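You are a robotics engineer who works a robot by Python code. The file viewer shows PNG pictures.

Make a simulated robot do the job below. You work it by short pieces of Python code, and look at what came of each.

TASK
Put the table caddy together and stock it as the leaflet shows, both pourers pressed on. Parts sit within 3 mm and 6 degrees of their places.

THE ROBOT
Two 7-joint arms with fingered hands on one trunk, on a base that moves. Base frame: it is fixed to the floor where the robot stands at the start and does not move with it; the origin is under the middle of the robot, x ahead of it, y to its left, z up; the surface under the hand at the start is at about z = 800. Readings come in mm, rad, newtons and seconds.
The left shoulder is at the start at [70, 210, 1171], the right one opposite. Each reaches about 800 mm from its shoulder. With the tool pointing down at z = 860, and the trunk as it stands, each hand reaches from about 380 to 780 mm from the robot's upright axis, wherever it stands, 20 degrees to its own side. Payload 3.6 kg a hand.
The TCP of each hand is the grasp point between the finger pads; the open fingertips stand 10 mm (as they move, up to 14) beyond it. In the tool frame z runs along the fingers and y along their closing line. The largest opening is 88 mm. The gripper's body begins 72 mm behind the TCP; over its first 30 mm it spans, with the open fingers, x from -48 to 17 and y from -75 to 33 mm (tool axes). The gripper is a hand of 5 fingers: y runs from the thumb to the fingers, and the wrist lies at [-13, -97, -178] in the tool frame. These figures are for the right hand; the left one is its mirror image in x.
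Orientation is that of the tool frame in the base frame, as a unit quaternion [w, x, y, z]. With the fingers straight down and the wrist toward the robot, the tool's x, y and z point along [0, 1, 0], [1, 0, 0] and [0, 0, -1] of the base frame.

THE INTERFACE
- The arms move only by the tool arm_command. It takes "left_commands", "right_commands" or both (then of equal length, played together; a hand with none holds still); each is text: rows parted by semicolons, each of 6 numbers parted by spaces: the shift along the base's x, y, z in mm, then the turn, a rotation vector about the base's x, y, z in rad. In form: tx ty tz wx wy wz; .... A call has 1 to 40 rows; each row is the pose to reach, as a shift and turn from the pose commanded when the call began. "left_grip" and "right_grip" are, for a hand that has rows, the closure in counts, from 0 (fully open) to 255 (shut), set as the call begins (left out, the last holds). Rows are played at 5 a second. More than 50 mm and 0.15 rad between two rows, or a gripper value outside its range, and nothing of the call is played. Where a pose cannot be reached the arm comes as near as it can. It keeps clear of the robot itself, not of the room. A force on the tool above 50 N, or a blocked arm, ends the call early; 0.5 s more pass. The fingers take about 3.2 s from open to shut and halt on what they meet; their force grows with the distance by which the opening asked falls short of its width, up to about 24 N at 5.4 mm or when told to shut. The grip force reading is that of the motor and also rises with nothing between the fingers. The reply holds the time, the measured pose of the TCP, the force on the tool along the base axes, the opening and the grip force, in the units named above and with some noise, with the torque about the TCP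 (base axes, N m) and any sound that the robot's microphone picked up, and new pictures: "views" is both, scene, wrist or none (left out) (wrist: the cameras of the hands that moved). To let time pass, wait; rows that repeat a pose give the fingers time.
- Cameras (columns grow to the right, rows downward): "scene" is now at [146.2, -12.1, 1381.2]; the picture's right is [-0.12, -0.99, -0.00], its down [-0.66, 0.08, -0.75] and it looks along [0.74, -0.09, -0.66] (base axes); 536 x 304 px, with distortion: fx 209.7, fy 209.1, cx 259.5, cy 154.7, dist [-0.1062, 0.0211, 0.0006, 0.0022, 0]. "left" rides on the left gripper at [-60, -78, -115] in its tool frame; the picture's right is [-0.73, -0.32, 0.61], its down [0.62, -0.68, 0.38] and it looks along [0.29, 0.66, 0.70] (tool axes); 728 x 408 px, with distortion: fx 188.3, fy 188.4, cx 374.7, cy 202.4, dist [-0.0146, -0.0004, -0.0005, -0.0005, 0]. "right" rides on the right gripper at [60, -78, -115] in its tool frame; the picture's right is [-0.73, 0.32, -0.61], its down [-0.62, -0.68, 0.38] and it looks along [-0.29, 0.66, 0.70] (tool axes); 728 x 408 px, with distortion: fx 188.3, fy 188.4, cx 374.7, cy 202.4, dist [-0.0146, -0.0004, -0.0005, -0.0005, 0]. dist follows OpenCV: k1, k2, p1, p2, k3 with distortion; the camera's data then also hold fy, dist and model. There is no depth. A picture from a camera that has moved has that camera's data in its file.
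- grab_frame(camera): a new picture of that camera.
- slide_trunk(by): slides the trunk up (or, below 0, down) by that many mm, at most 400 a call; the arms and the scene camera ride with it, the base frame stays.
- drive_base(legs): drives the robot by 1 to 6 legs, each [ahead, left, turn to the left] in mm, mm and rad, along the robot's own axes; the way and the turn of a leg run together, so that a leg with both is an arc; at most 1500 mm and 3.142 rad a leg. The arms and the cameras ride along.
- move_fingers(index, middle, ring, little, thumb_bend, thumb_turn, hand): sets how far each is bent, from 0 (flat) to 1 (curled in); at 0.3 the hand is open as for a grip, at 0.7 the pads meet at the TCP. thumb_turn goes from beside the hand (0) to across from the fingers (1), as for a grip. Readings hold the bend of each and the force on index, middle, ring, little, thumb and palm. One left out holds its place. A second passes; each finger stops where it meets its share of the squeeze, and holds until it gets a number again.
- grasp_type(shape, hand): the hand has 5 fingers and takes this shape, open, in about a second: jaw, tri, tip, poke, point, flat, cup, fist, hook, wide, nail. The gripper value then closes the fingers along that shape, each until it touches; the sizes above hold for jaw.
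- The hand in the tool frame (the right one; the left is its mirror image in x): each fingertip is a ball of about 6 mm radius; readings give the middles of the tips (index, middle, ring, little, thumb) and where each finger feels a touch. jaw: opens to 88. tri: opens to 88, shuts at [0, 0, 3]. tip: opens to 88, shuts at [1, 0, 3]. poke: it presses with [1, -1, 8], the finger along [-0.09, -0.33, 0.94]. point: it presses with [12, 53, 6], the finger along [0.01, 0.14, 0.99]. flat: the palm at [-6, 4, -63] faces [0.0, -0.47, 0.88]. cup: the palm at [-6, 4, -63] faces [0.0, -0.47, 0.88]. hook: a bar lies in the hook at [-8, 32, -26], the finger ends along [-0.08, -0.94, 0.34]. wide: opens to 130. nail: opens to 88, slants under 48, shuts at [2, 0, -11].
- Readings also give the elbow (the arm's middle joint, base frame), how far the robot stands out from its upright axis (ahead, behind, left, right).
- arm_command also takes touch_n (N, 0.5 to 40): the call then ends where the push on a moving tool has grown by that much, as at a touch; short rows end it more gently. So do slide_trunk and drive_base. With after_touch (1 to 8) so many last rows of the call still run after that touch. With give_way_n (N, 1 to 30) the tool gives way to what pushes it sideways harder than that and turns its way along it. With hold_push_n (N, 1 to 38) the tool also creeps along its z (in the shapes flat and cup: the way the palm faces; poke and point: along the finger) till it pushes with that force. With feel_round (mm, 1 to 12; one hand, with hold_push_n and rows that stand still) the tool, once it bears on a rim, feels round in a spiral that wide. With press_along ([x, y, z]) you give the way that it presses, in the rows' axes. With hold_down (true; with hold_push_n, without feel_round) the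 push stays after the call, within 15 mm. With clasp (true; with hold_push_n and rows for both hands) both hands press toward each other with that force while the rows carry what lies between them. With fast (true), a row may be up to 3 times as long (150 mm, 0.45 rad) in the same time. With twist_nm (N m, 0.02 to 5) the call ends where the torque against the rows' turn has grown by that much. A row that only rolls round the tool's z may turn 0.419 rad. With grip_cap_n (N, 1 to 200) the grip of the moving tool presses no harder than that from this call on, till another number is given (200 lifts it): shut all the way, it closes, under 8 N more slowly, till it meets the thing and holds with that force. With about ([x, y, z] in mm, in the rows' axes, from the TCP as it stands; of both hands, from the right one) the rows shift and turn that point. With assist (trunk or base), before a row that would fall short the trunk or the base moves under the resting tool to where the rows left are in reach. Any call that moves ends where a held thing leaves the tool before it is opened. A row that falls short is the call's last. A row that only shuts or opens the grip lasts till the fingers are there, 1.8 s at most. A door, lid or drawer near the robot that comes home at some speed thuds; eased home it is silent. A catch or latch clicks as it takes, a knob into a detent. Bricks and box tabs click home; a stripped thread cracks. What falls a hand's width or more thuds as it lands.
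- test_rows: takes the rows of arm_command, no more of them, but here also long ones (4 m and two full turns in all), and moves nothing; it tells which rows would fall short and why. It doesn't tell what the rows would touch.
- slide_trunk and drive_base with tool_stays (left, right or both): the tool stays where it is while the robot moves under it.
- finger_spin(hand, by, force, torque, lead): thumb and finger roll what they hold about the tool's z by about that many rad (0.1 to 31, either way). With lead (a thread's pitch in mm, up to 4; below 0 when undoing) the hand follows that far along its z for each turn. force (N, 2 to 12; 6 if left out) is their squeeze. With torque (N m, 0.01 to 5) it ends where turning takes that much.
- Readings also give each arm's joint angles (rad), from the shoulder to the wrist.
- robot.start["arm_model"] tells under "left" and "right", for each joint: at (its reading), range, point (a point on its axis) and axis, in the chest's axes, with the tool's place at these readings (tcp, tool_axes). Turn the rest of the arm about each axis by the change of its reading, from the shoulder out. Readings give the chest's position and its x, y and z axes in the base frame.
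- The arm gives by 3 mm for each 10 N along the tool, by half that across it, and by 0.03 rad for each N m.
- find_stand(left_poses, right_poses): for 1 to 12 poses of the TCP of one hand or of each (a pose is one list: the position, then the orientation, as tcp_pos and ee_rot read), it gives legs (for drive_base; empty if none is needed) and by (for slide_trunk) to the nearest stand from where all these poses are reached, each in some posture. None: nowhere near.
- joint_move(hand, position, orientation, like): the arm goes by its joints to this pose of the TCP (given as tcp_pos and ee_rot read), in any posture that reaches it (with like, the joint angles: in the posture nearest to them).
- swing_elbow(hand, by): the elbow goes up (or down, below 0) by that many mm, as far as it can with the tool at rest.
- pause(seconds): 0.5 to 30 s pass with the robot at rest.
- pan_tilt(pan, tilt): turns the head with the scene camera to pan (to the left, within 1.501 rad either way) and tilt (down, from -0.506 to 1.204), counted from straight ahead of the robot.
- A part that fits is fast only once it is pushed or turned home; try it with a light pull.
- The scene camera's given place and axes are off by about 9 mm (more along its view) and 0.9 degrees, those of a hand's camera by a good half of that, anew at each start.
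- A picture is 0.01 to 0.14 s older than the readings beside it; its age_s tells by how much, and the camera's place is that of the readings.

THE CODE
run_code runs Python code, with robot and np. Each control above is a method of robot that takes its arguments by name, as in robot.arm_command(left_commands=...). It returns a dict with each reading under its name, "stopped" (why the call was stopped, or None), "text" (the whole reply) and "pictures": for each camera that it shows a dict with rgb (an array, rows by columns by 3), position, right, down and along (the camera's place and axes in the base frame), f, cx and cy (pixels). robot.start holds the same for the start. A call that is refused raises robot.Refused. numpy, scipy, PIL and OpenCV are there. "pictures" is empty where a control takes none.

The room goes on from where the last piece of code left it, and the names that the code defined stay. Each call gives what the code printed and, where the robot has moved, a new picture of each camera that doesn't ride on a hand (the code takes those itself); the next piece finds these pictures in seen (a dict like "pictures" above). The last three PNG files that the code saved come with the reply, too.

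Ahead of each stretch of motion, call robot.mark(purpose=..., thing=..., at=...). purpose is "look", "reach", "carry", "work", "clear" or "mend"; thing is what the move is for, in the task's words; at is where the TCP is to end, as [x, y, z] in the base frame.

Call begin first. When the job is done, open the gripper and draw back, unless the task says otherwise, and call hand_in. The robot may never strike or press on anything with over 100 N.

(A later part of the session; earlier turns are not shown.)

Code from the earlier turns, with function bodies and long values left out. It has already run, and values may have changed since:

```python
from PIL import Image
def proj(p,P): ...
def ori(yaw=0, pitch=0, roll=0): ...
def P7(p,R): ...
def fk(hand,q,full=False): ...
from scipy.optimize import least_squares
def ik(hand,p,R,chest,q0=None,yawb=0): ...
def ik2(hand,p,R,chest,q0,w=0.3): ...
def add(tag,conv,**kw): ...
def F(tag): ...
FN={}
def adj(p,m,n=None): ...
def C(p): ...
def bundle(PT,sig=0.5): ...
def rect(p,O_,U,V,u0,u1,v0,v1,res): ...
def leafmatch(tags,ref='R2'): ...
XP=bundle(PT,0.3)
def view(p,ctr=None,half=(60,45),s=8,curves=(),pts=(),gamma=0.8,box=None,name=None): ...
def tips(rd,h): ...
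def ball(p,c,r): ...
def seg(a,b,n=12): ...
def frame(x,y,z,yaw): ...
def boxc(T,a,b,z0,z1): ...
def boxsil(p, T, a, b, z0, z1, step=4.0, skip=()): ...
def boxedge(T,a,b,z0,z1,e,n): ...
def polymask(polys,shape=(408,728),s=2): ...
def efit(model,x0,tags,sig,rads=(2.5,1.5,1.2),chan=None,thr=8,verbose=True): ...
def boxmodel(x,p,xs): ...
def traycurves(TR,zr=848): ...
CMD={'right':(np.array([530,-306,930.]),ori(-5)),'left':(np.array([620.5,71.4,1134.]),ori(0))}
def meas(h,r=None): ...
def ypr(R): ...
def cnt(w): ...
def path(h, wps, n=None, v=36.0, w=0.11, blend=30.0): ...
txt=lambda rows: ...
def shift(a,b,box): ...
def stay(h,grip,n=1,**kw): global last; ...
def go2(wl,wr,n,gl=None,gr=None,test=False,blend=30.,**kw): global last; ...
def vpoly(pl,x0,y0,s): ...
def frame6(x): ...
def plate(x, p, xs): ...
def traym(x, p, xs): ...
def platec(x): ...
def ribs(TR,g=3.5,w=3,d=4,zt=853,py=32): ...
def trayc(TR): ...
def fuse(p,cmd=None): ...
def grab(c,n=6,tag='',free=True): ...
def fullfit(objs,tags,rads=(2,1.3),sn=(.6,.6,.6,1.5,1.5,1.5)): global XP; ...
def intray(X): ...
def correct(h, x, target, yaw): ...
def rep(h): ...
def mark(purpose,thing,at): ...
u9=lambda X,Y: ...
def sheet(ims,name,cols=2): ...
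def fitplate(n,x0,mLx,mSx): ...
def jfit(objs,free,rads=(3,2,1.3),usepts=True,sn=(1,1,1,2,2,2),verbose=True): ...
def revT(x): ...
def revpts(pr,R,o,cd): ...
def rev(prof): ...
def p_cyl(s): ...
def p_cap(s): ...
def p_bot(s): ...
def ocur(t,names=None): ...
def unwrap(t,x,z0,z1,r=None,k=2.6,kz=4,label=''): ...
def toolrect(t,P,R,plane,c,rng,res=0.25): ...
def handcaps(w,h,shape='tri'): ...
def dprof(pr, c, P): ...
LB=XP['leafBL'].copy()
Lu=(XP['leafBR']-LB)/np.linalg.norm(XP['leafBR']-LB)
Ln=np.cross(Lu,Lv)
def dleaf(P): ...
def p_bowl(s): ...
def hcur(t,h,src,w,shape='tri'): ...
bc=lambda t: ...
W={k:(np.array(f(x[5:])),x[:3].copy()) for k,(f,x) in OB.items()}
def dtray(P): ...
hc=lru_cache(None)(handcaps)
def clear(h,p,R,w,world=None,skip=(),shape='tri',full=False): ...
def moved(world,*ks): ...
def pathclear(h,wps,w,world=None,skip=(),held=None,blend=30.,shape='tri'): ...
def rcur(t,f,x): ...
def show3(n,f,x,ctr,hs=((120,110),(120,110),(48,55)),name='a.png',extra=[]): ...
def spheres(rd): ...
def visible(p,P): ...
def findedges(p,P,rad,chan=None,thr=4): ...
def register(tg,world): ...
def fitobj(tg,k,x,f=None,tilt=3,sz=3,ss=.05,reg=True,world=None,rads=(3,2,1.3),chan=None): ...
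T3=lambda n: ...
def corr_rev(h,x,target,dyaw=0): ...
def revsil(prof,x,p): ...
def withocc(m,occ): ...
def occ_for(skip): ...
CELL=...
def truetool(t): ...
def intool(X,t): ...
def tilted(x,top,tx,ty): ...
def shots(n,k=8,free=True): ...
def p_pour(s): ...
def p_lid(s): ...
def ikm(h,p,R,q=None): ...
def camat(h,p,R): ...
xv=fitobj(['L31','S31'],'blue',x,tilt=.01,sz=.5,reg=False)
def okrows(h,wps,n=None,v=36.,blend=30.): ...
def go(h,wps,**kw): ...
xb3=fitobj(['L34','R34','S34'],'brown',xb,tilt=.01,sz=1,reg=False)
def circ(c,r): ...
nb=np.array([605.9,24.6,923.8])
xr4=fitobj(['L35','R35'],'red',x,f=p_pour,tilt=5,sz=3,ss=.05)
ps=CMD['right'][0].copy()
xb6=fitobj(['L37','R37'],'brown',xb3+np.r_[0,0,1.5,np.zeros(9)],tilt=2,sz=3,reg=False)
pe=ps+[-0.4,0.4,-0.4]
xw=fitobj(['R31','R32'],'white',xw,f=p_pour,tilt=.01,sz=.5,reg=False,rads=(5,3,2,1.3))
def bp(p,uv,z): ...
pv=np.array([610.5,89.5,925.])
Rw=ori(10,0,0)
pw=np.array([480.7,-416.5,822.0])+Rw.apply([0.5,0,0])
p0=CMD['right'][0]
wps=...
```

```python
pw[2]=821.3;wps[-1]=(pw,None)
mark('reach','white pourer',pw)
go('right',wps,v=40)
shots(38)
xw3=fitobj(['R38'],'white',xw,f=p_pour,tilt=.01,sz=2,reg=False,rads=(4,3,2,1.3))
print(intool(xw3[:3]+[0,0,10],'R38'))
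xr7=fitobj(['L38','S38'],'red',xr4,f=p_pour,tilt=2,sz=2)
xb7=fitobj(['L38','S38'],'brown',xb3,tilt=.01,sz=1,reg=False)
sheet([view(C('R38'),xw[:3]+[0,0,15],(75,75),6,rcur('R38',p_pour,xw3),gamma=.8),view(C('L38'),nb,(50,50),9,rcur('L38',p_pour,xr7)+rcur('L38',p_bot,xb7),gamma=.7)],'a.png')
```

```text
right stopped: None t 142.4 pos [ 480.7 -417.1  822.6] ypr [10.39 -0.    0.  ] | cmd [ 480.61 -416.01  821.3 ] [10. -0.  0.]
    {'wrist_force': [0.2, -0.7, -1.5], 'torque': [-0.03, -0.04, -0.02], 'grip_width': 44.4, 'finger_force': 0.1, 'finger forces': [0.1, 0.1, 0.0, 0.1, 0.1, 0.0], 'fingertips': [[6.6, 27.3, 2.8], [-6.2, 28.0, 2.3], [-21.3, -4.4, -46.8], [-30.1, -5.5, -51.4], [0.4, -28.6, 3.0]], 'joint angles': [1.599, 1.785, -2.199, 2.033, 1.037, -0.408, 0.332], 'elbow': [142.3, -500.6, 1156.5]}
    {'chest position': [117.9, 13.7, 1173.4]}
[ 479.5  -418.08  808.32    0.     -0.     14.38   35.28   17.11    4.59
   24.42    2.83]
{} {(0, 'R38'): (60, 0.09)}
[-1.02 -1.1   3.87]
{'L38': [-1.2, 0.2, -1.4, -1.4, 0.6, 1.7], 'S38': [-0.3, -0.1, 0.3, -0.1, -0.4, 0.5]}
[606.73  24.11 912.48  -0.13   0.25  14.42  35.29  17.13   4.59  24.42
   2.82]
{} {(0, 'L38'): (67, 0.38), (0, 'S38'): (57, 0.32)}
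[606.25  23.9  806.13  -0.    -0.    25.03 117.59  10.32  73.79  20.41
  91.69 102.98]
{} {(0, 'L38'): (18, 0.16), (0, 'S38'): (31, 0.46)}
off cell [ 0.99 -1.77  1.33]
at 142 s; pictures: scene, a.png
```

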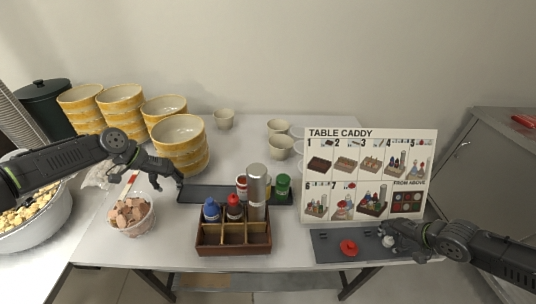

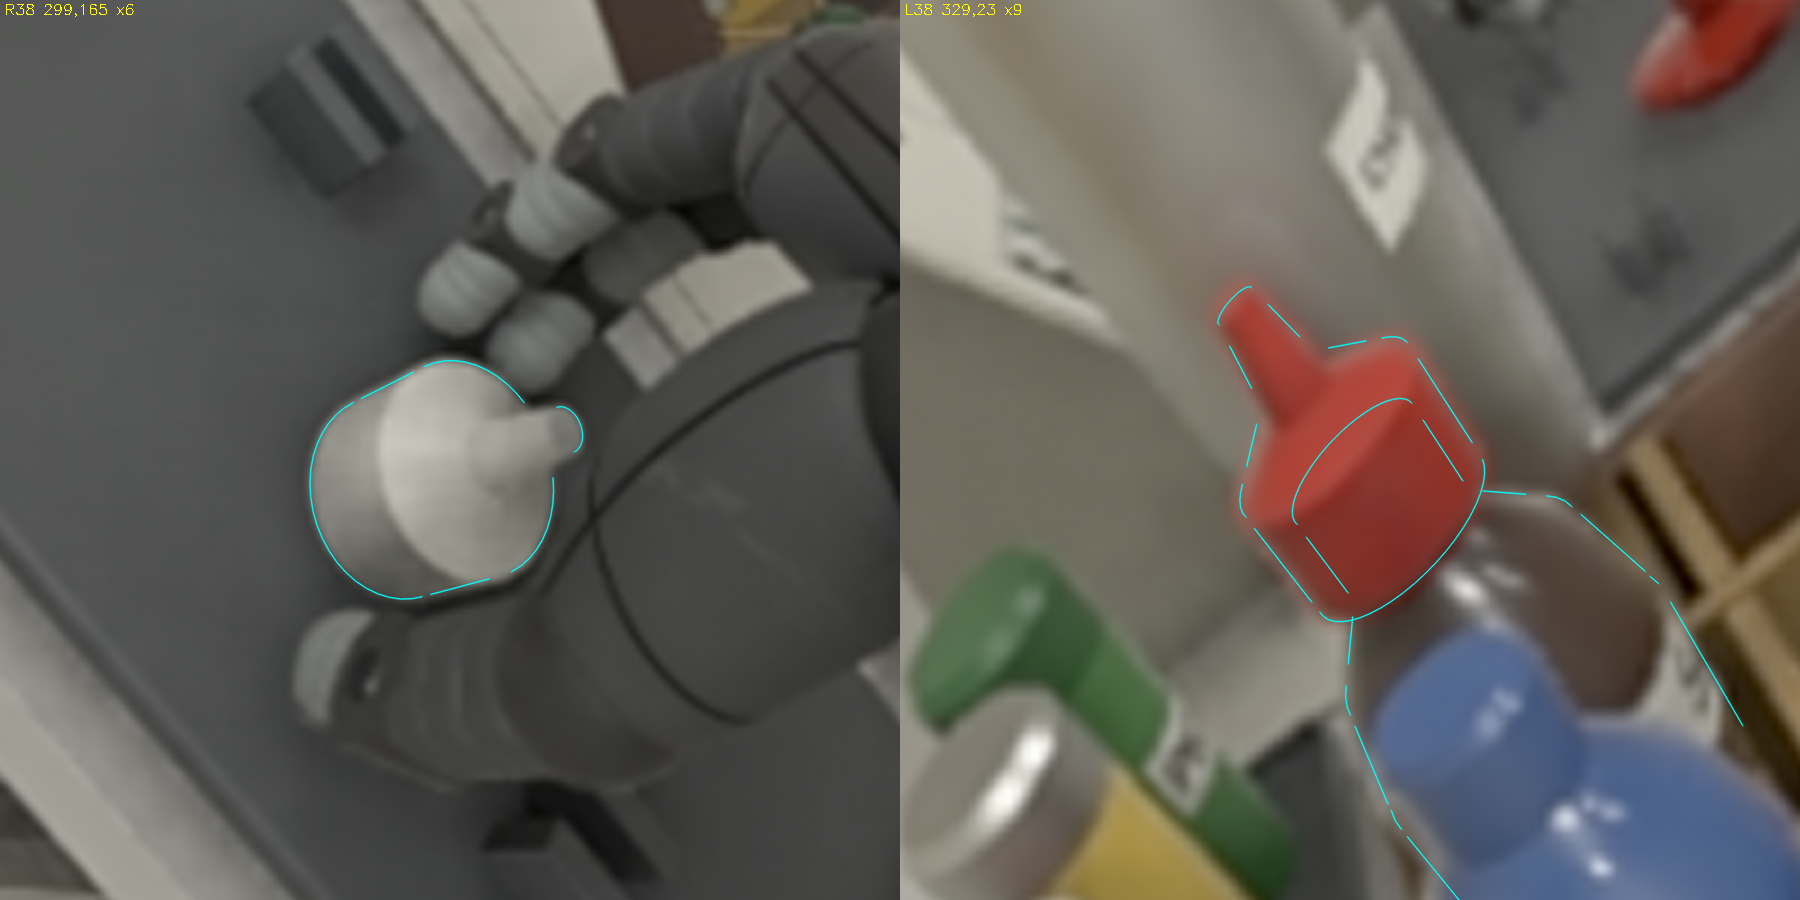

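```python
go('right',[(pw+[-0.8,-1.0,0],None)],n=1,hold=6,grip=255,grip_cap_n=24)
grab('right',8,'R39')
xw4=fitobj(['R39'],'white',xw3,f=p_pour,tilt=5,sz=1,reg=False,rads=(4,3,2,1.3))
W['white']=(W['white'][0],xw4[:3].copy())
xv2=fitobj(['L38','S38','L34','R34'],'blue',xv,tilt=.01,sz=1,reg=False)
nv=xv2[:3]+[0,0,xv2[6]]
pt,Rt=corr_rev('right',xw4,nv+[0,0,15],dyaw=12);print(pt,ypr(Rt))
p0=CMD['right'][0]
wps=[(p0+[0,0,55],None),([520,-270,888],None),([522,-110,893],None),([528,30,925],Rt),([565,82,960],Rt),(pt+[-8,0,9],Rt),(pt,Rt)]
print(pathclear('right',wps,22,held='white'),okrows('right',wps))
view(C('R39'),xw[:3]+[0,0,15],(60,50),9,rcur('R39',p_pour,xw4),gamma=.8,name='a.png');
```

```text
right stopped: None t 144.5 pos [ 480.7 -417.7  823.4] ypr [10.3 -0.   0. ] | cmd [ 479.81 -417.01  821.3 ] [10. -0.  0.]
    {'wrist_force': [-0.6, 0.6, -0.4], 'mean force': [0.01, -0.04, 0.2], 'torque': [0.0, 0.01, -0.02], 'grip_width': 18.2, 'finger_force': 23.9, 'finger forces': [9.9, 12.4, 0.1, 0.1, 22.2, 0.0], 'fingertips': [[5.4, 15.0, 3.5], [-10.0, 16.2, 3.0], [-20.8, -6.1, -51.9], [-29.8, -6.6, -56.2], [1.9, -18.3, 1.9]], 'touch': [[4.4, 13.0, 2.7], [-10.1, 13.2, 3.8], None, None, [0.8, -15.8, 2.7]], 'joint angles': [1.593, 1.789, -2.196, 2.032, 1.047, -0.407, 0.321], 'elbow': [143.0, -498.7, 1154.6]}
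    {'chest position': [117.8, 13.7, 1173.4]}
[ 478.37 -419.79  808.3     0.54    0.87   14.38   35.28   17.11    4.59
   24.42    2.83]
{} {(0, 'R39'): (37, 0.08)}
[610.23  88.87 806.26  -0.     0.    25.07 117.81  10.46  75.43  20.37
  92.28 103.85]
{} {(0, 'L38'): (67, 0.37), (0, 'S38'): (63, 0.27), (0, 'L34'): (66, 0.37), (0, 'R34'): (65, 0.28)}
off cell [ 1.08 -0.38  1.46]
[610.85  91.97 952.06] [22.    0.77 -0.69]
{'table': 13.2, 'tube': 13.1, 'red': 27.1, 'blue': 20.0, 'held-blue': 15.3} (True, 'every row is in reach')
at 144 s; pictures: scene, a.png
```

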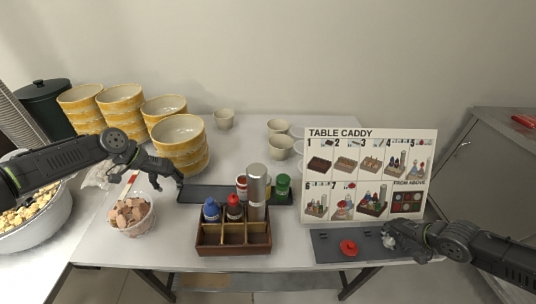

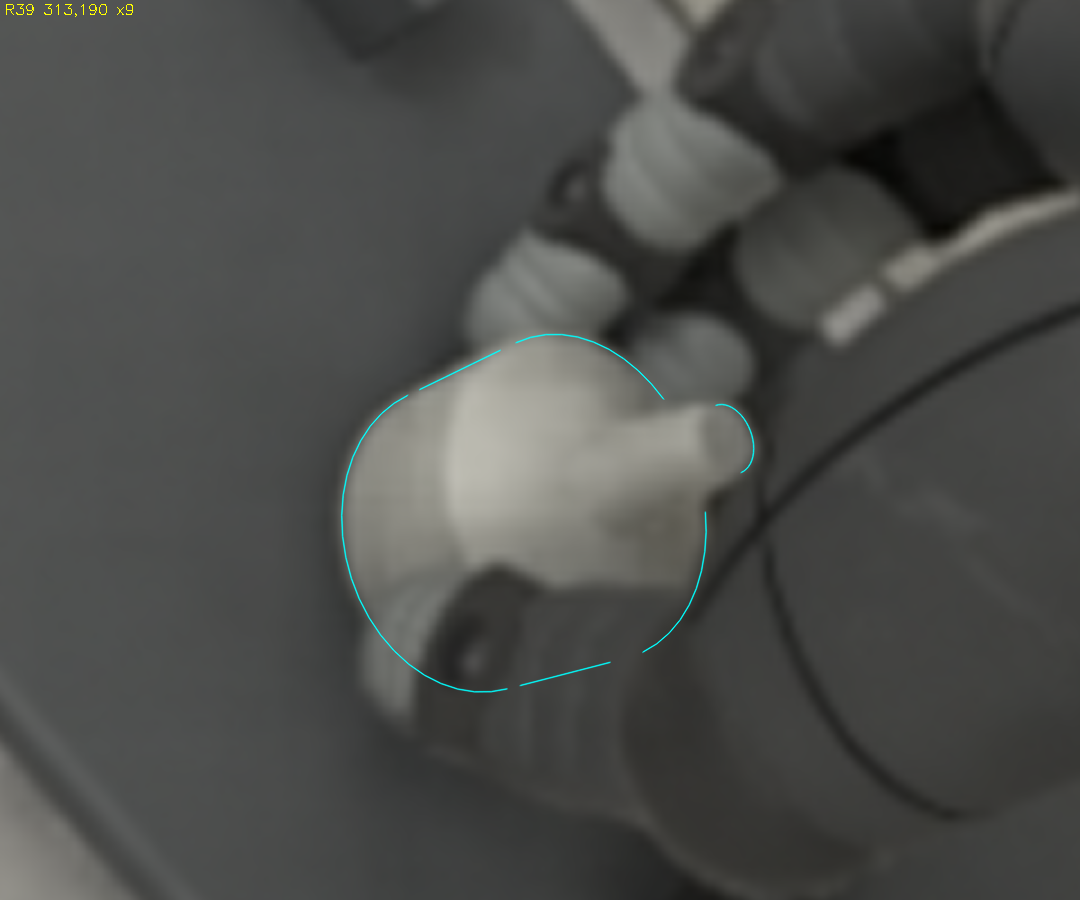

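```python
pt=pt+[0,-1,0]
wps=[(p0+[0,0,55],None),([520,-270,888],None),([518,-110,890],None),([517,30,920],Rt),([562,82,958],Rt),(pt+[-8,0,8],Rt),(pt,Rt)]
print(pathclear('right',wps,22,held='white'))
mark('carry','white pourer',pt-[0,0,26])
go('right',wps,v=40)
shots(40)
x=xw4.copy();x[:3]=nv+[0,0,15];x[3:5]=0
xw5=fitobj(['L40','R40'],'white',x,f=p_pour,tilt=5,sz=4,ss=.3,rads=(4,3,2,1.3))
W['white']=(W['white'][0],xw5[:3].copy())
xv3=fitobj(['L40','R40'],'blue',xv2,tilt=.01,sz=1,reg=False)
sheet([view(C(t),nv+[0,0,15],hf,900/(2*hf[1]),rcur(t,p_pour,xw5)+rcur(t,p_bot,xv3),gamma=.8) for t,hf in(('L40',(50,50)),('R40',(55,55)))],'a.png')
```

```text
{'table': 13.2, 'held-tray': 28.0, 'tube': 20.9, 'blue': 20.1, 'held-blue': 15.1}
right stopped: None t 149.9 pos [612.   91.8 953.2] ypr [22.44  1.02 -0.7 ] | cmd [610.85  90.97 952.06] [22.    0.77 -0.69]
    {'wrist_force': [0.2, 0.3, -0.7], 'torque': [0.01, 0.01, -0.02], 'grip_width': 16.7, 'finger_force': 24.6, 'finger forces': [12.0, 14.1, 0.0, 0.0, 23.3, 0.1], 'fingertips': [[6.6, 13.8, 2.5], [-7.0, 14.7, 2.9], [-20.7, -2.7, -55.5], [-30.3, -5.4, -60.8], [3.0, -19.1, 3.4]], 'touch': [[6.6, 11.0, 2.4], [-6.2, 12.1, 2.5], None, None, [2.9, -15.9, 3.0]], 'joint angles': [1.752, 0.216, -1.899, 1.826, 0.97, -1.086, 1.457], 'elbow': [488.2, -232.7, 1216.4]}
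    {'chest position': [118.7, 16.1, 1173.6]}
{'L40': [-1.0, 0.3, -1.3, -1.0, 1.1, 1.9], 'R40': [-0.5, -0.5, 0.2, 0.7, -0.7, 0.7]}
[609.83  89.44 935.99  -0.93  -1.17  14.71  35.69  17.     4.72  24.42
   2.98]
{} {(0, 'L40'): (55, 0.13), (0, 'R40'): (39, 0.15)}
[610.16  88.91 806.59  -0.     0.    25.12 117.81  10.45  75.43  20.37
  92.28 103.85]
{} {(0, 'L40'): (53, 0.31), (0, 'R40'): (29, 0.18)}
off cell [ 1.01 -0.34  1.79]
at 150 s; pictures: scene, a.png
```

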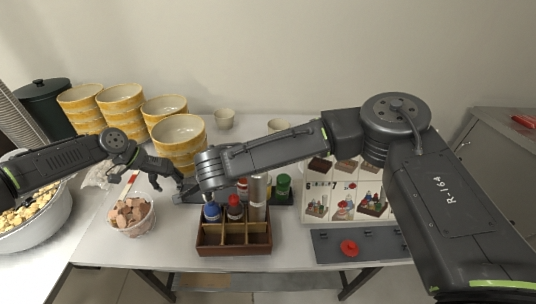

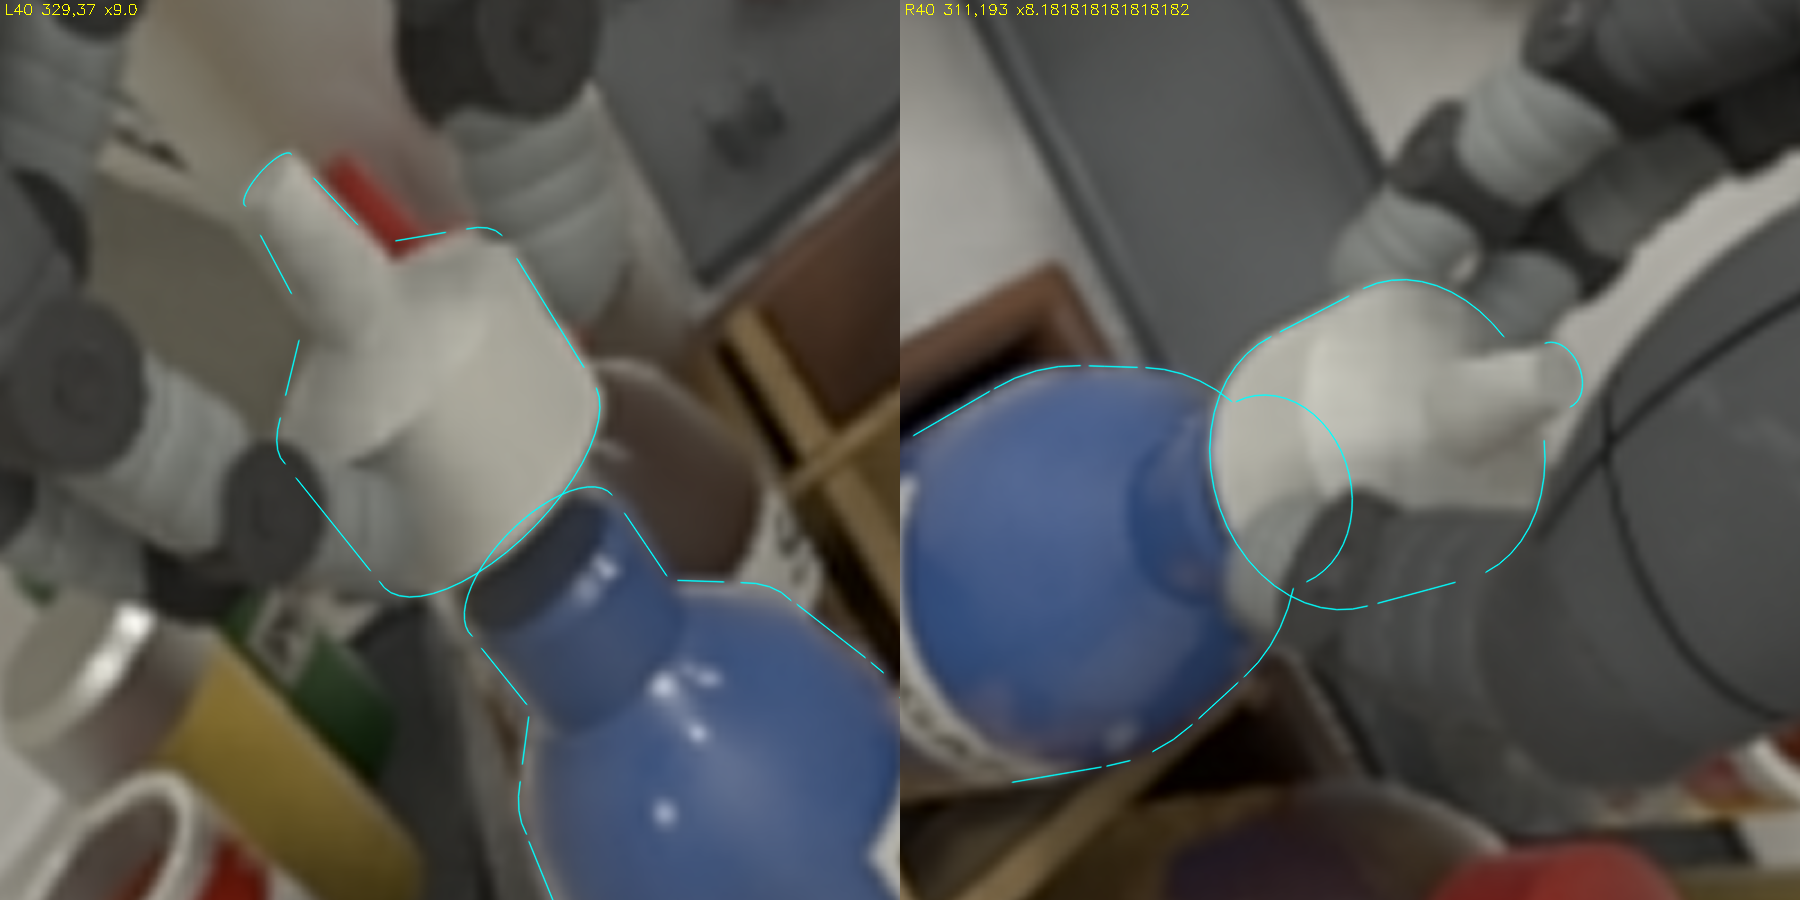

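```python
nv=np.array([610.2,88.9,924.1])
xq=xw5.copy();xq[3:5]*=.7
p1,R1=corr_rev('right',xq,nv+[0,0,6]);p2,_=corr_rev('right',xq,nv+[0,0,-11.6-6.5])
mark('work','white pourer',p2+[0,0,6])
go('right',[(p1,R1),(p2,None)],n=13,blend=3,touch_n=13)
grab('left',8,'L41');grab('right',8,'R41',False)
x=xw5.copy();x[:3]=nv+[0,0,-11.5];x[3:5]=0
xw6=fitobj(['L41','R41'],'white',x,f=p_pour,tilt=5,sz=3,ss=.05)
sheet([view(C(t),nv+[0,0,0],hf,900/(2*hf[1]),rcur(t,p_pour,xw6)+rcur(t,p_bot,xv3),gamma=.8) for t,hf in(('L41',(50,50)),('R41',(55,55)))],'a.png')
```

```text
right stopped: None t 152.8 pos [610.5  92.3 928.1] ypr [22.43  0.54  0.22] | cmd [611.45  90.25 922.07] [22.    0.25  0.22]
    {'wrist_force': [-1.2, 0.1, 9.8], 'torque': [-0.01, 0.09, 0.01], 'grip_width': 18.5, 'finger_force': 23.3, 'finger forces': [12.7, 15.7, 0.0, 0.0, 25.6, 0.0], 'fingertips': [[6.6, 13.8, 2.5], [-6.0, 15.5, 3.3], [-20.7, -2.7, -55.5], [-30.3, -5.4, -60.8], [1.2, -19.3, 3.2]], 'touch': [[5.8, 10.7, 3.1], [-5.6, 12.8, 3.8], None, None, [-0.1, -15.1, 3.5]], 'joint angles': [1.693, 0.218, -1.918, 1.801, 0.916, -1.056, 1.468], 'elbow': [488.7, -234.0, 1200.7]}
    {'chest position': [117.3, 17.2, 1173.9], 'heard': 'snap'}
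{'L41': [-1.0, 0.4, -1.6, -0.6, 1.3, 1.9], 'R41': [0.5, -0.4, 0.6, 0.1, 1.1, 0.5]}
[610.59  88.68 912.7    0.27  -0.02  14.71  35.68  17.     4.72  24.42
   2.97]
{} {(0, 'L41'): (49, 0.08), (0, 'R41'): (29, 0.14)}
at 153 s; pictures: scene, a.png
```

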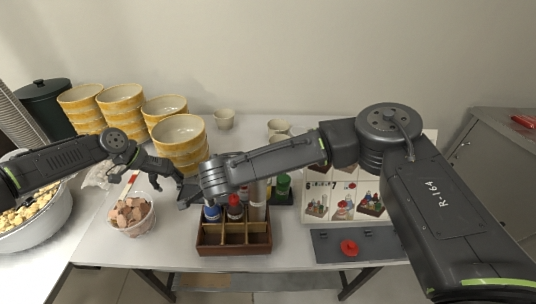

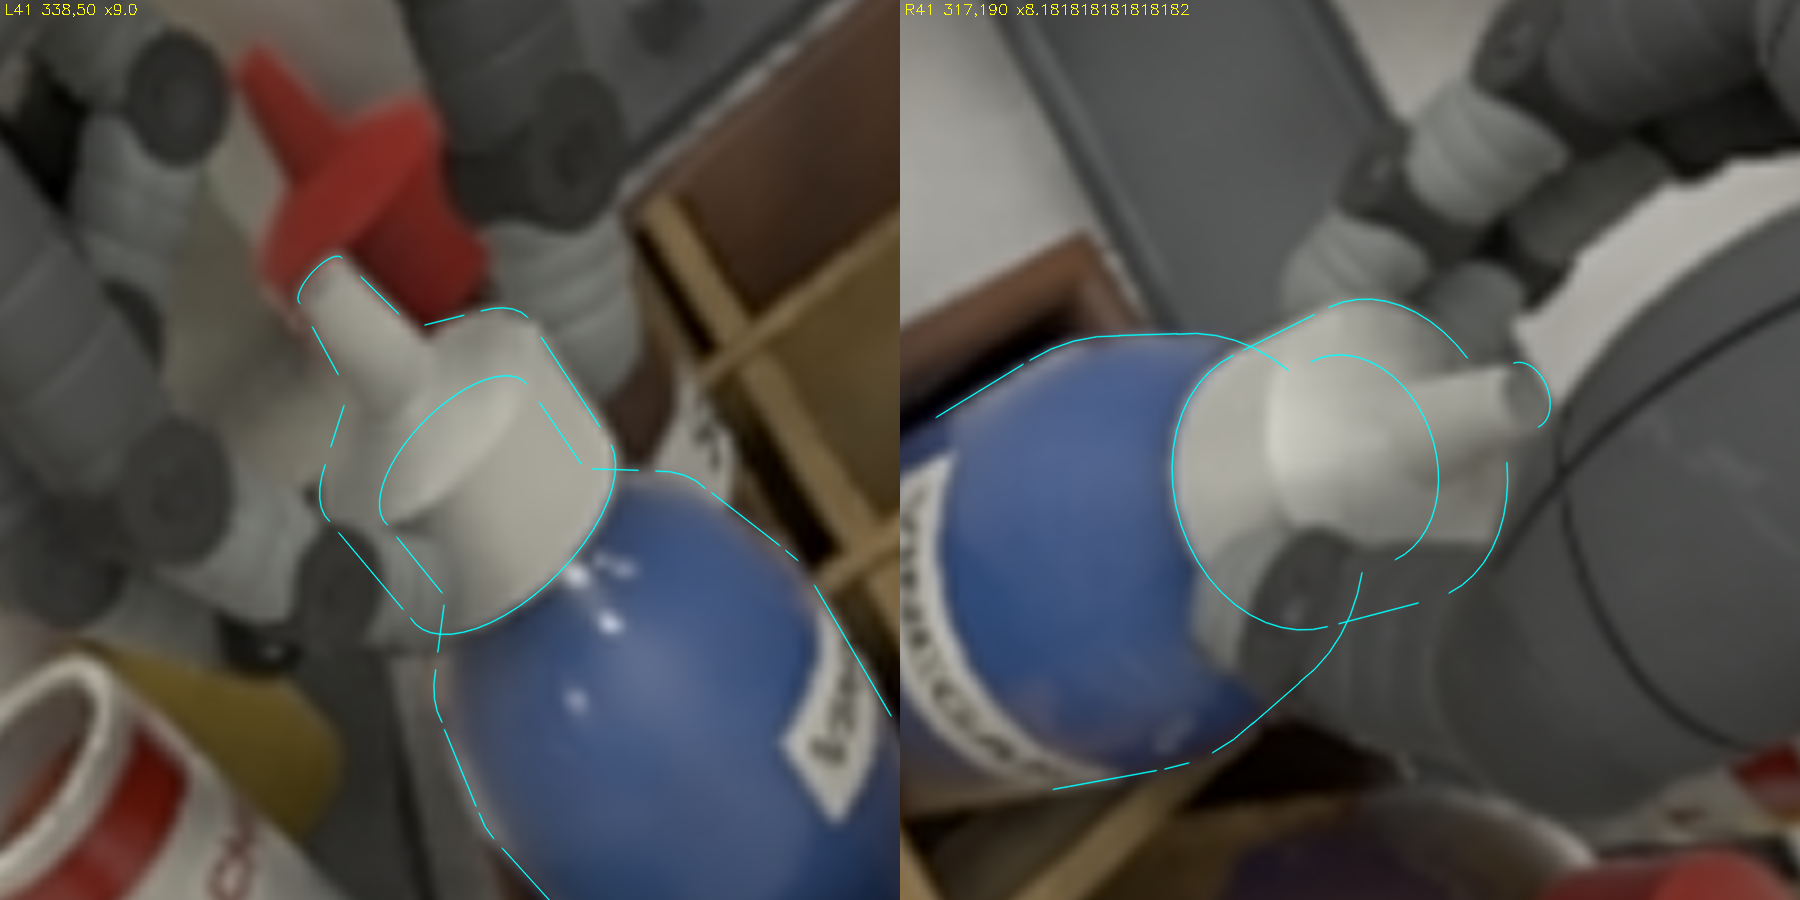

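```python
ps=CMD['right'][0]+[0,0,6.6]
mark('work','white pourer',ps+[0,0,4])
go('right',[(ps+[-.4,0,4],None)],n=3,hold=2)
grab('left',8,'L42');grab('right',8,'R42',False)
xw7=fitobj(['L42','R42'],'white',xw6+np.r_[0,0,3,np.zeros(8)],f=p_pour,tilt=5,sz=3,ss=.05)
W['white']=(W['white'][0],xw7[:3].copy())
xv6=fitobj(['L42','R42'],'blue',xv3+np.r_[0,0,1.5,np.zeros(9)],tilt=2,sz=3,reg=False)
Image.fromarray(np.vstack([unwrap('R42',xv6,45,80),unwrap('R40',xv3,45,80),unwrap('R42',xb3,45,80),unwrap('R37',xb6,45,80)])).save('a.png')
```

```text
right stopped: None t 154.0 pos [612.   90.1 933.7] ypr [22.33  0.35  0.1 ] | cmd [611.05  90.25 932.67] [22.    0.25  0.22]
    {'wrist_force': [-0.6, 0.2, -2.5], 'mean force': [-0.21, -0.33, -2.52], 'torque': [-0.03, -0.01, 0.01], 'grip_width': 18.2, 'finger_force': 23.9, 'finger forces': [11.4, 14.8, 0.0, 0.1, 23.1, 0.0], 'fingertips': [[5.9, 14.3, 2.9], [-6.1, 16.3, 3.6], [-20.7, -2.7, -55.5], [-30.3, -5.4, -60.8], [1.2, -19.3, 3.2]], 'touch': [[5.0, 10.1, 2.7], [-5.1, 12.6, 3.0], None, None, [-0.1, -15.8, 3.1]], 'joint angles': [1.702, 0.222, -1.909, 1.81, 0.932, -1.066, 1.461], 'elbow': [489.8, -235.8, 1205.1]}
    {'chest position': [119.6, 16.7, 1173.2]}
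{'L42': [-1.2, 0.3, -1.5, -0.7, 0.7, 1.9], 'R42': [-0.3, -0.2, -0.3, -0.2, -0.4, 0.3]}
[610.74  88.05 916.17   0.34  -0.57  14.71  35.68  17.     4.72  24.42
   2.97]
{} {(0, 'L42'): (55, 0.18), (0, 'R42'): (36, 0.36)}
[611.09  89.53 810.14   0.85   0.12  25.17 117.81  10.45  75.44  20.36
  92.27 103.85]
{} {(0, 'L42'): (39, 0.23), (0, 'R42'): (30, 0.14)}
off cell [1.9  0.33 5.34]
at 154 s; pictures: scene, a.png
```

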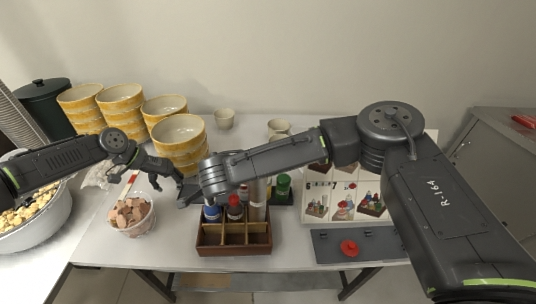

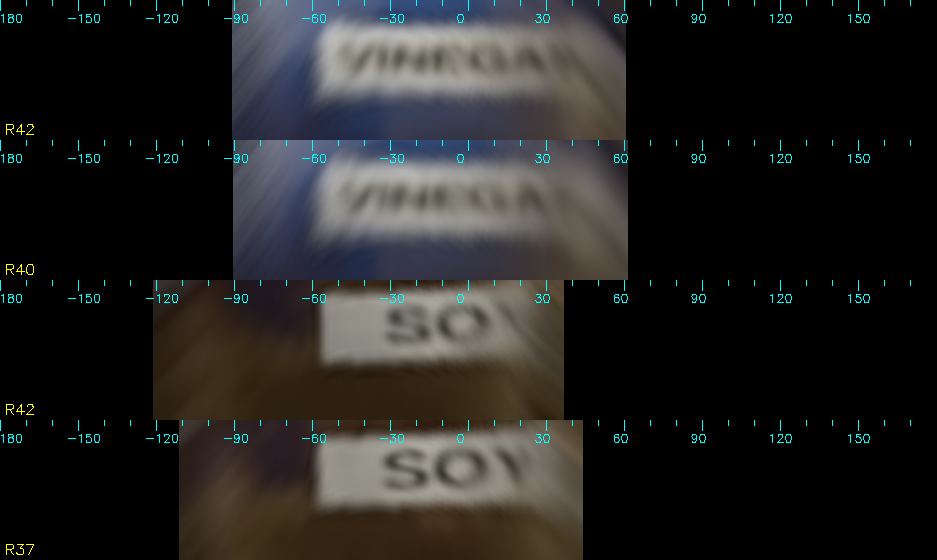

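```python
pe=CMD['right'][0]+[-1.5,0.2,-4.3]
mark('work','white pourer',pe)
go('right',[(pe+[0,0,2],None),(pe,None)],n=3,blend=2)
mark('clear','white pourer',pe)
stay('right',cnt(46))
shots(43)
xw8=fitobj(['L43','R43'],'white',xw6+np.r_[-1,0,0,np.zeros(8)],f=p_pour,tilt=3,sz=3,ss=.05)
W['white']=(W['white'][0],xw8[:3].copy())
xv8=fitobj(['L43','R43'],'blue',xv3,tilt=.01,sz=1,reg=False)
W['blue']=(W['blue'][0],xv8[:3].copy())
xb8=fitobj(['L43','R43','S43'],'brown',xb3,tilt=.01,sz=1)
xr8=fitobj(['L43','R43','S43'],'red',xr4,f=p_pour,tilt=2,sz=2,reg=False)
W['brown']=(W['brown'][0],xb8[:3].copy());W['red']=(W['red'][0],xr8[:3].copy())
sheet([view(C(t),box=(0,0,728,408),s=2.6,gamma=.8) for t in('L43','R43')],'a.png',1)
```

```text
right stopped: None t 154.8 pos [610.7  90.5 929. ] ypr [22.33  0.44  0.16] | cmd [609.55  90.45 928.37] [22.    0.25  0.22]
    {'wrist_force': [0.2, -0.3, -0.7], 'torque': [0.02, 0.0, 0.01], 'grip_width': 18.2, 'finger_force': 23.9, 'finger forces': [11.5, 15.1, 0.0, 0.1, 23.2, 0.0], 'fingertips': [[5.9, 14.3, 2.9], [-6.1, 16.3, 3.6], [-20.7, -2.7, -55.5], [-30.3, -5.4, -60.8], [1.2, -19.3, 3.2]], 'touch': [[5.3, 11.3, 2.4], [-4.5, 12.0, 3.1], None, None, [-0.6, -15.7, 3.3]], 'joint angles': [1.695, 0.22, -1.911, 1.812, 0.922, -1.068, 1.468], 'elbow': [486.5, -235.9, 1202.4]}
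    {'chest position': [119.6, 16.7, 1173.2]}
right stopped: None t 156.7 pos [610.3  90.6 929.1] ypr [22.33  0.44  0.16] | cmd [609.55  90.45 928.37] [22.    0.25  0.22]
    {'wrist_force': [-0.5, 0.1, -0.7], 'mean force': [0.0, -0.06, -0.23], 'torque': [-0.02, 0.0, 0.02], 'grip_width': 47.5, 'finger_force': 0.0, 'finger forces': [0.0, 0.0, 0.0, 0.2, 0.0, 0.1], 'fingertips': [[7.4, 29.6, 2.6], [-7.9, 28.7, 3.8], [-21.3, -6.5, -47.0], [-30.4, -6.2, -53.1], [-0.1, -30.0, 2.5]], 'joint angles': [1.695, 0.22, -1.911, 1.812, 0.922, -1.068, 1.468], 'elbow': [486.5, -235.9, 1202.4]}
    {'chest position': [119.3, 16.7, 1173.2]}
{'L43': [-1.2, 0.2, -1.5, -0.7, 0.7, 1.7], 'R43': [0.1, -0.5, -0.1, 0.7, 0.1, 0.2]}
[610.54  89.26 912.75   0.34   0.33  14.75  35.69  17.     4.72  24.42
   2.98]
{} {(0, 'L43'): (75, 0.15), (0, 'R43'): (58, 0.16)}
[610.7   89.23 806.98  -0.     0.    25.17 117.81  10.45  75.43  20.36
  92.28 103.85]
{} {(0, 'L43'): (37, 0.27), (0, 'R43'): (24, 0.17)}
off cell [1.53 0.01 2.18]
{'L43': [-1.2, 0.2, -1.4, -0.7, 0.7, 1.7], 'R43': [0.1, -0.5, -0.1, 0.7, 0.1, 0.3], 'S43': [-0.2, -0.2, 0.1, 0.1, -0.5, 0.4]}
[606.59  23.95 807.05  -0.    -0.    25.03 117.59  10.32  73.79  20.41
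  91.69 102.98]
{} {(0, 'L43'): (9, 0.2), (0, 'R43'): (16, 0.21), (0, 'S43'): (26, 0.27)}
off cell [ 1.33 -1.7   2.25]
[606.32  24.33 912.97   0.74   1.01  14.43  35.29  17.14   4.59  24.42
   2.81]
{} {(0, 'L43'): (51, 0.18), (0, 'R43'): (65, 0.19), (0, 'S43'): (22, 0.33)}
scaled a.png 0.9433962264150944
at 157 s; pictures: scene, a.png
```

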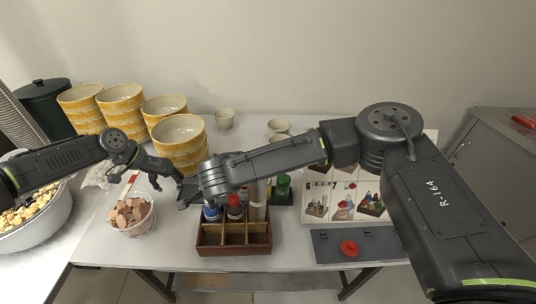

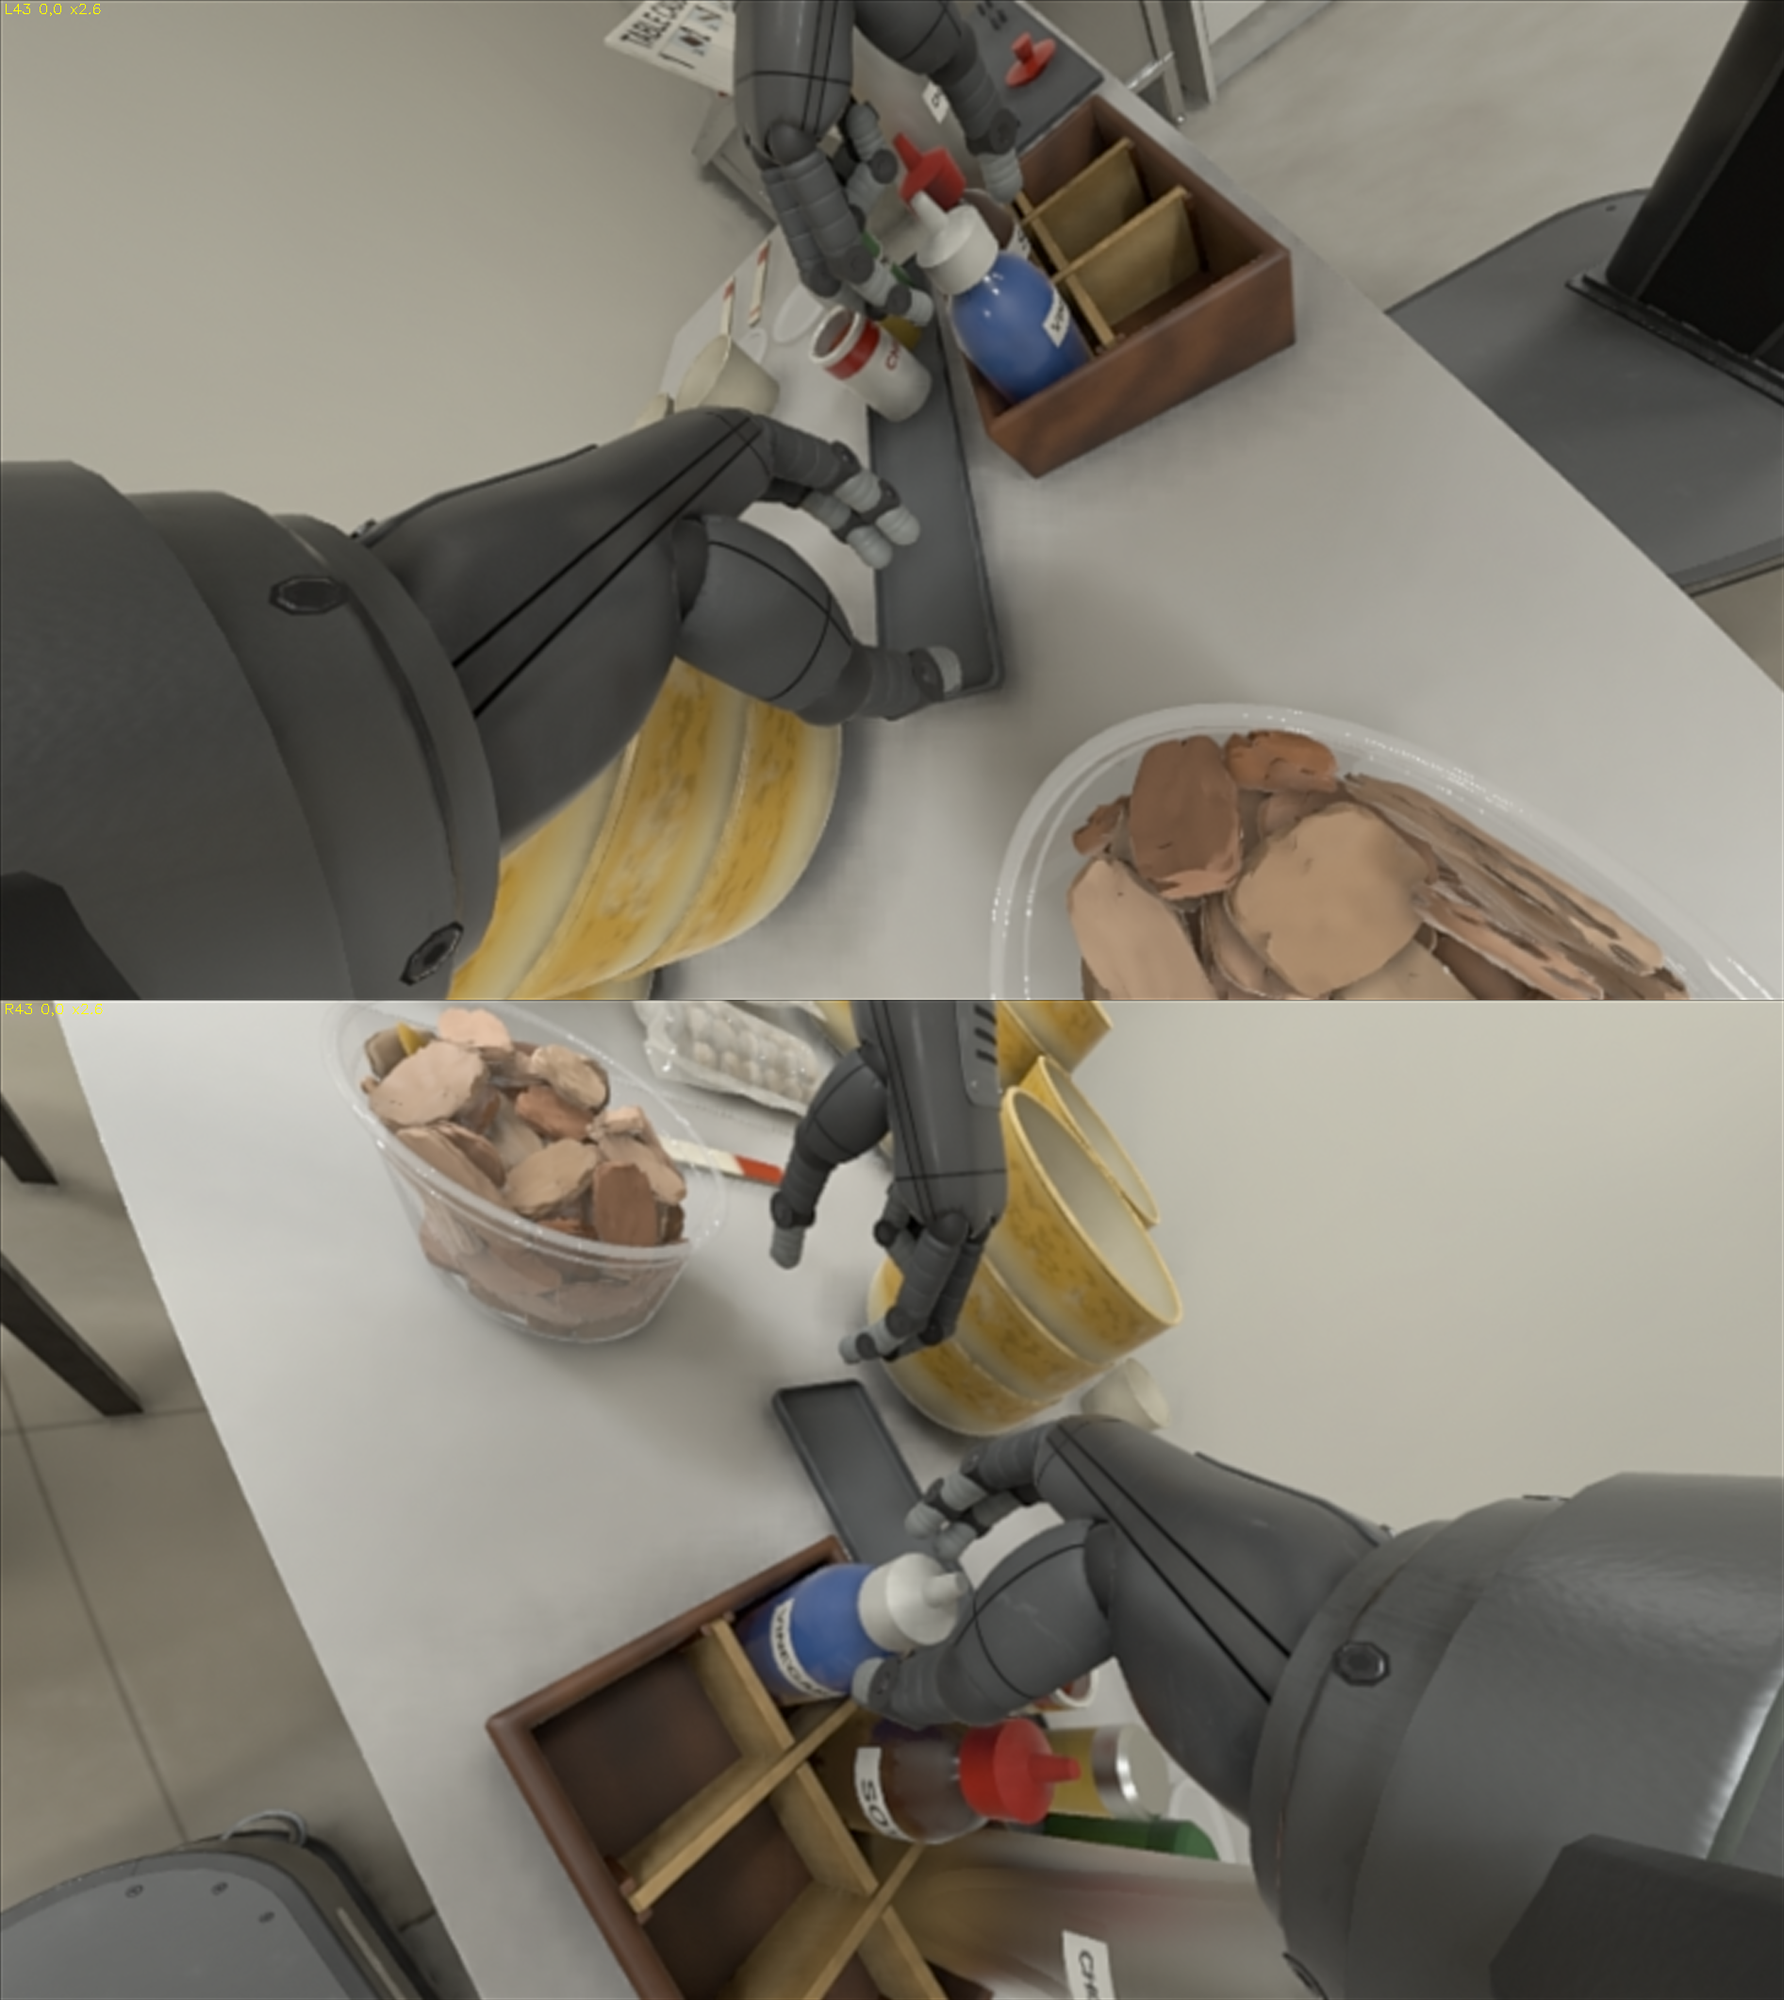

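```python
print(XP['leafTL'],LB,Lu,Ln)
def score(h,name,yaw,roll,dy=0,pitch=0,depth=14,wp=62,wl=58):
    pr,c=W[name];H=pr[-1,1];R1=ori(yaw,pitch,roll);R2=ori(yaw+dy,pitch,roll)
    a=c+[0,0,H-depth]-R1.apply([0,0,3]);b=CELL[name]+[0,0,H-depth]-R2.apply([0,0,3])
    c1=min(clear(h,a+[0,0,d],R1,wp,skip=(name,)) for d in(0,30));c2=min(clear(h,b+[0,0,d],R2,wl,skip=(name,)) for d in(0,30,60))
    S=hc(2*pr[0,0],h,'tri');S=S[S[:,2]<-16];own=(dprof(pr,c,a+R1.apply(S[:,:3]))-S[:,3]).min()
    return c1,c2,round(own,1),a,R1,b,R2
for h in('right','left'):
  for yaw in range(-150,151,15):
    for roll in(-30,-20,-10,0,10,20,30):
        s=score(h,'green',yaw,roll,3)
        if min(s[0][0],s[1][0])>4: print(h,yaw,roll,s[:3],ikm(h,s[3],s[4]),ikm(h,s[5],s[6]))
```

```text
[ 733.89 -189.58 1060.78] [ 582.91 -177.3   803.23] [-0.09 -1.    0.  ] [-0.86  0.08  0.51]
right -150 30 ((8.1, 'yellow'), (11.0, 'tube'), np.float64(5.5)) (147.1, 0.0) (222.8, 0.0)
right 30 -20 ((6.0, 'yellow'), (5.2, 'tube'), np.float64(5.6)) (0.0, 0.4) (0.0, 0.23)
left -150 20 ((12.3, 'yellow'), (6.5, 'tube'), np.float64(5.6)) (35.3, 0.02) (0.0, 0.47)
left -150 30 ((8.0, 'yellow'), (11.0, 'tube'), np.float64(5.4)) (17.7, 0.07) (0.0, 0.66)
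at 157 s; pictures: none, as the robot has not moved
```

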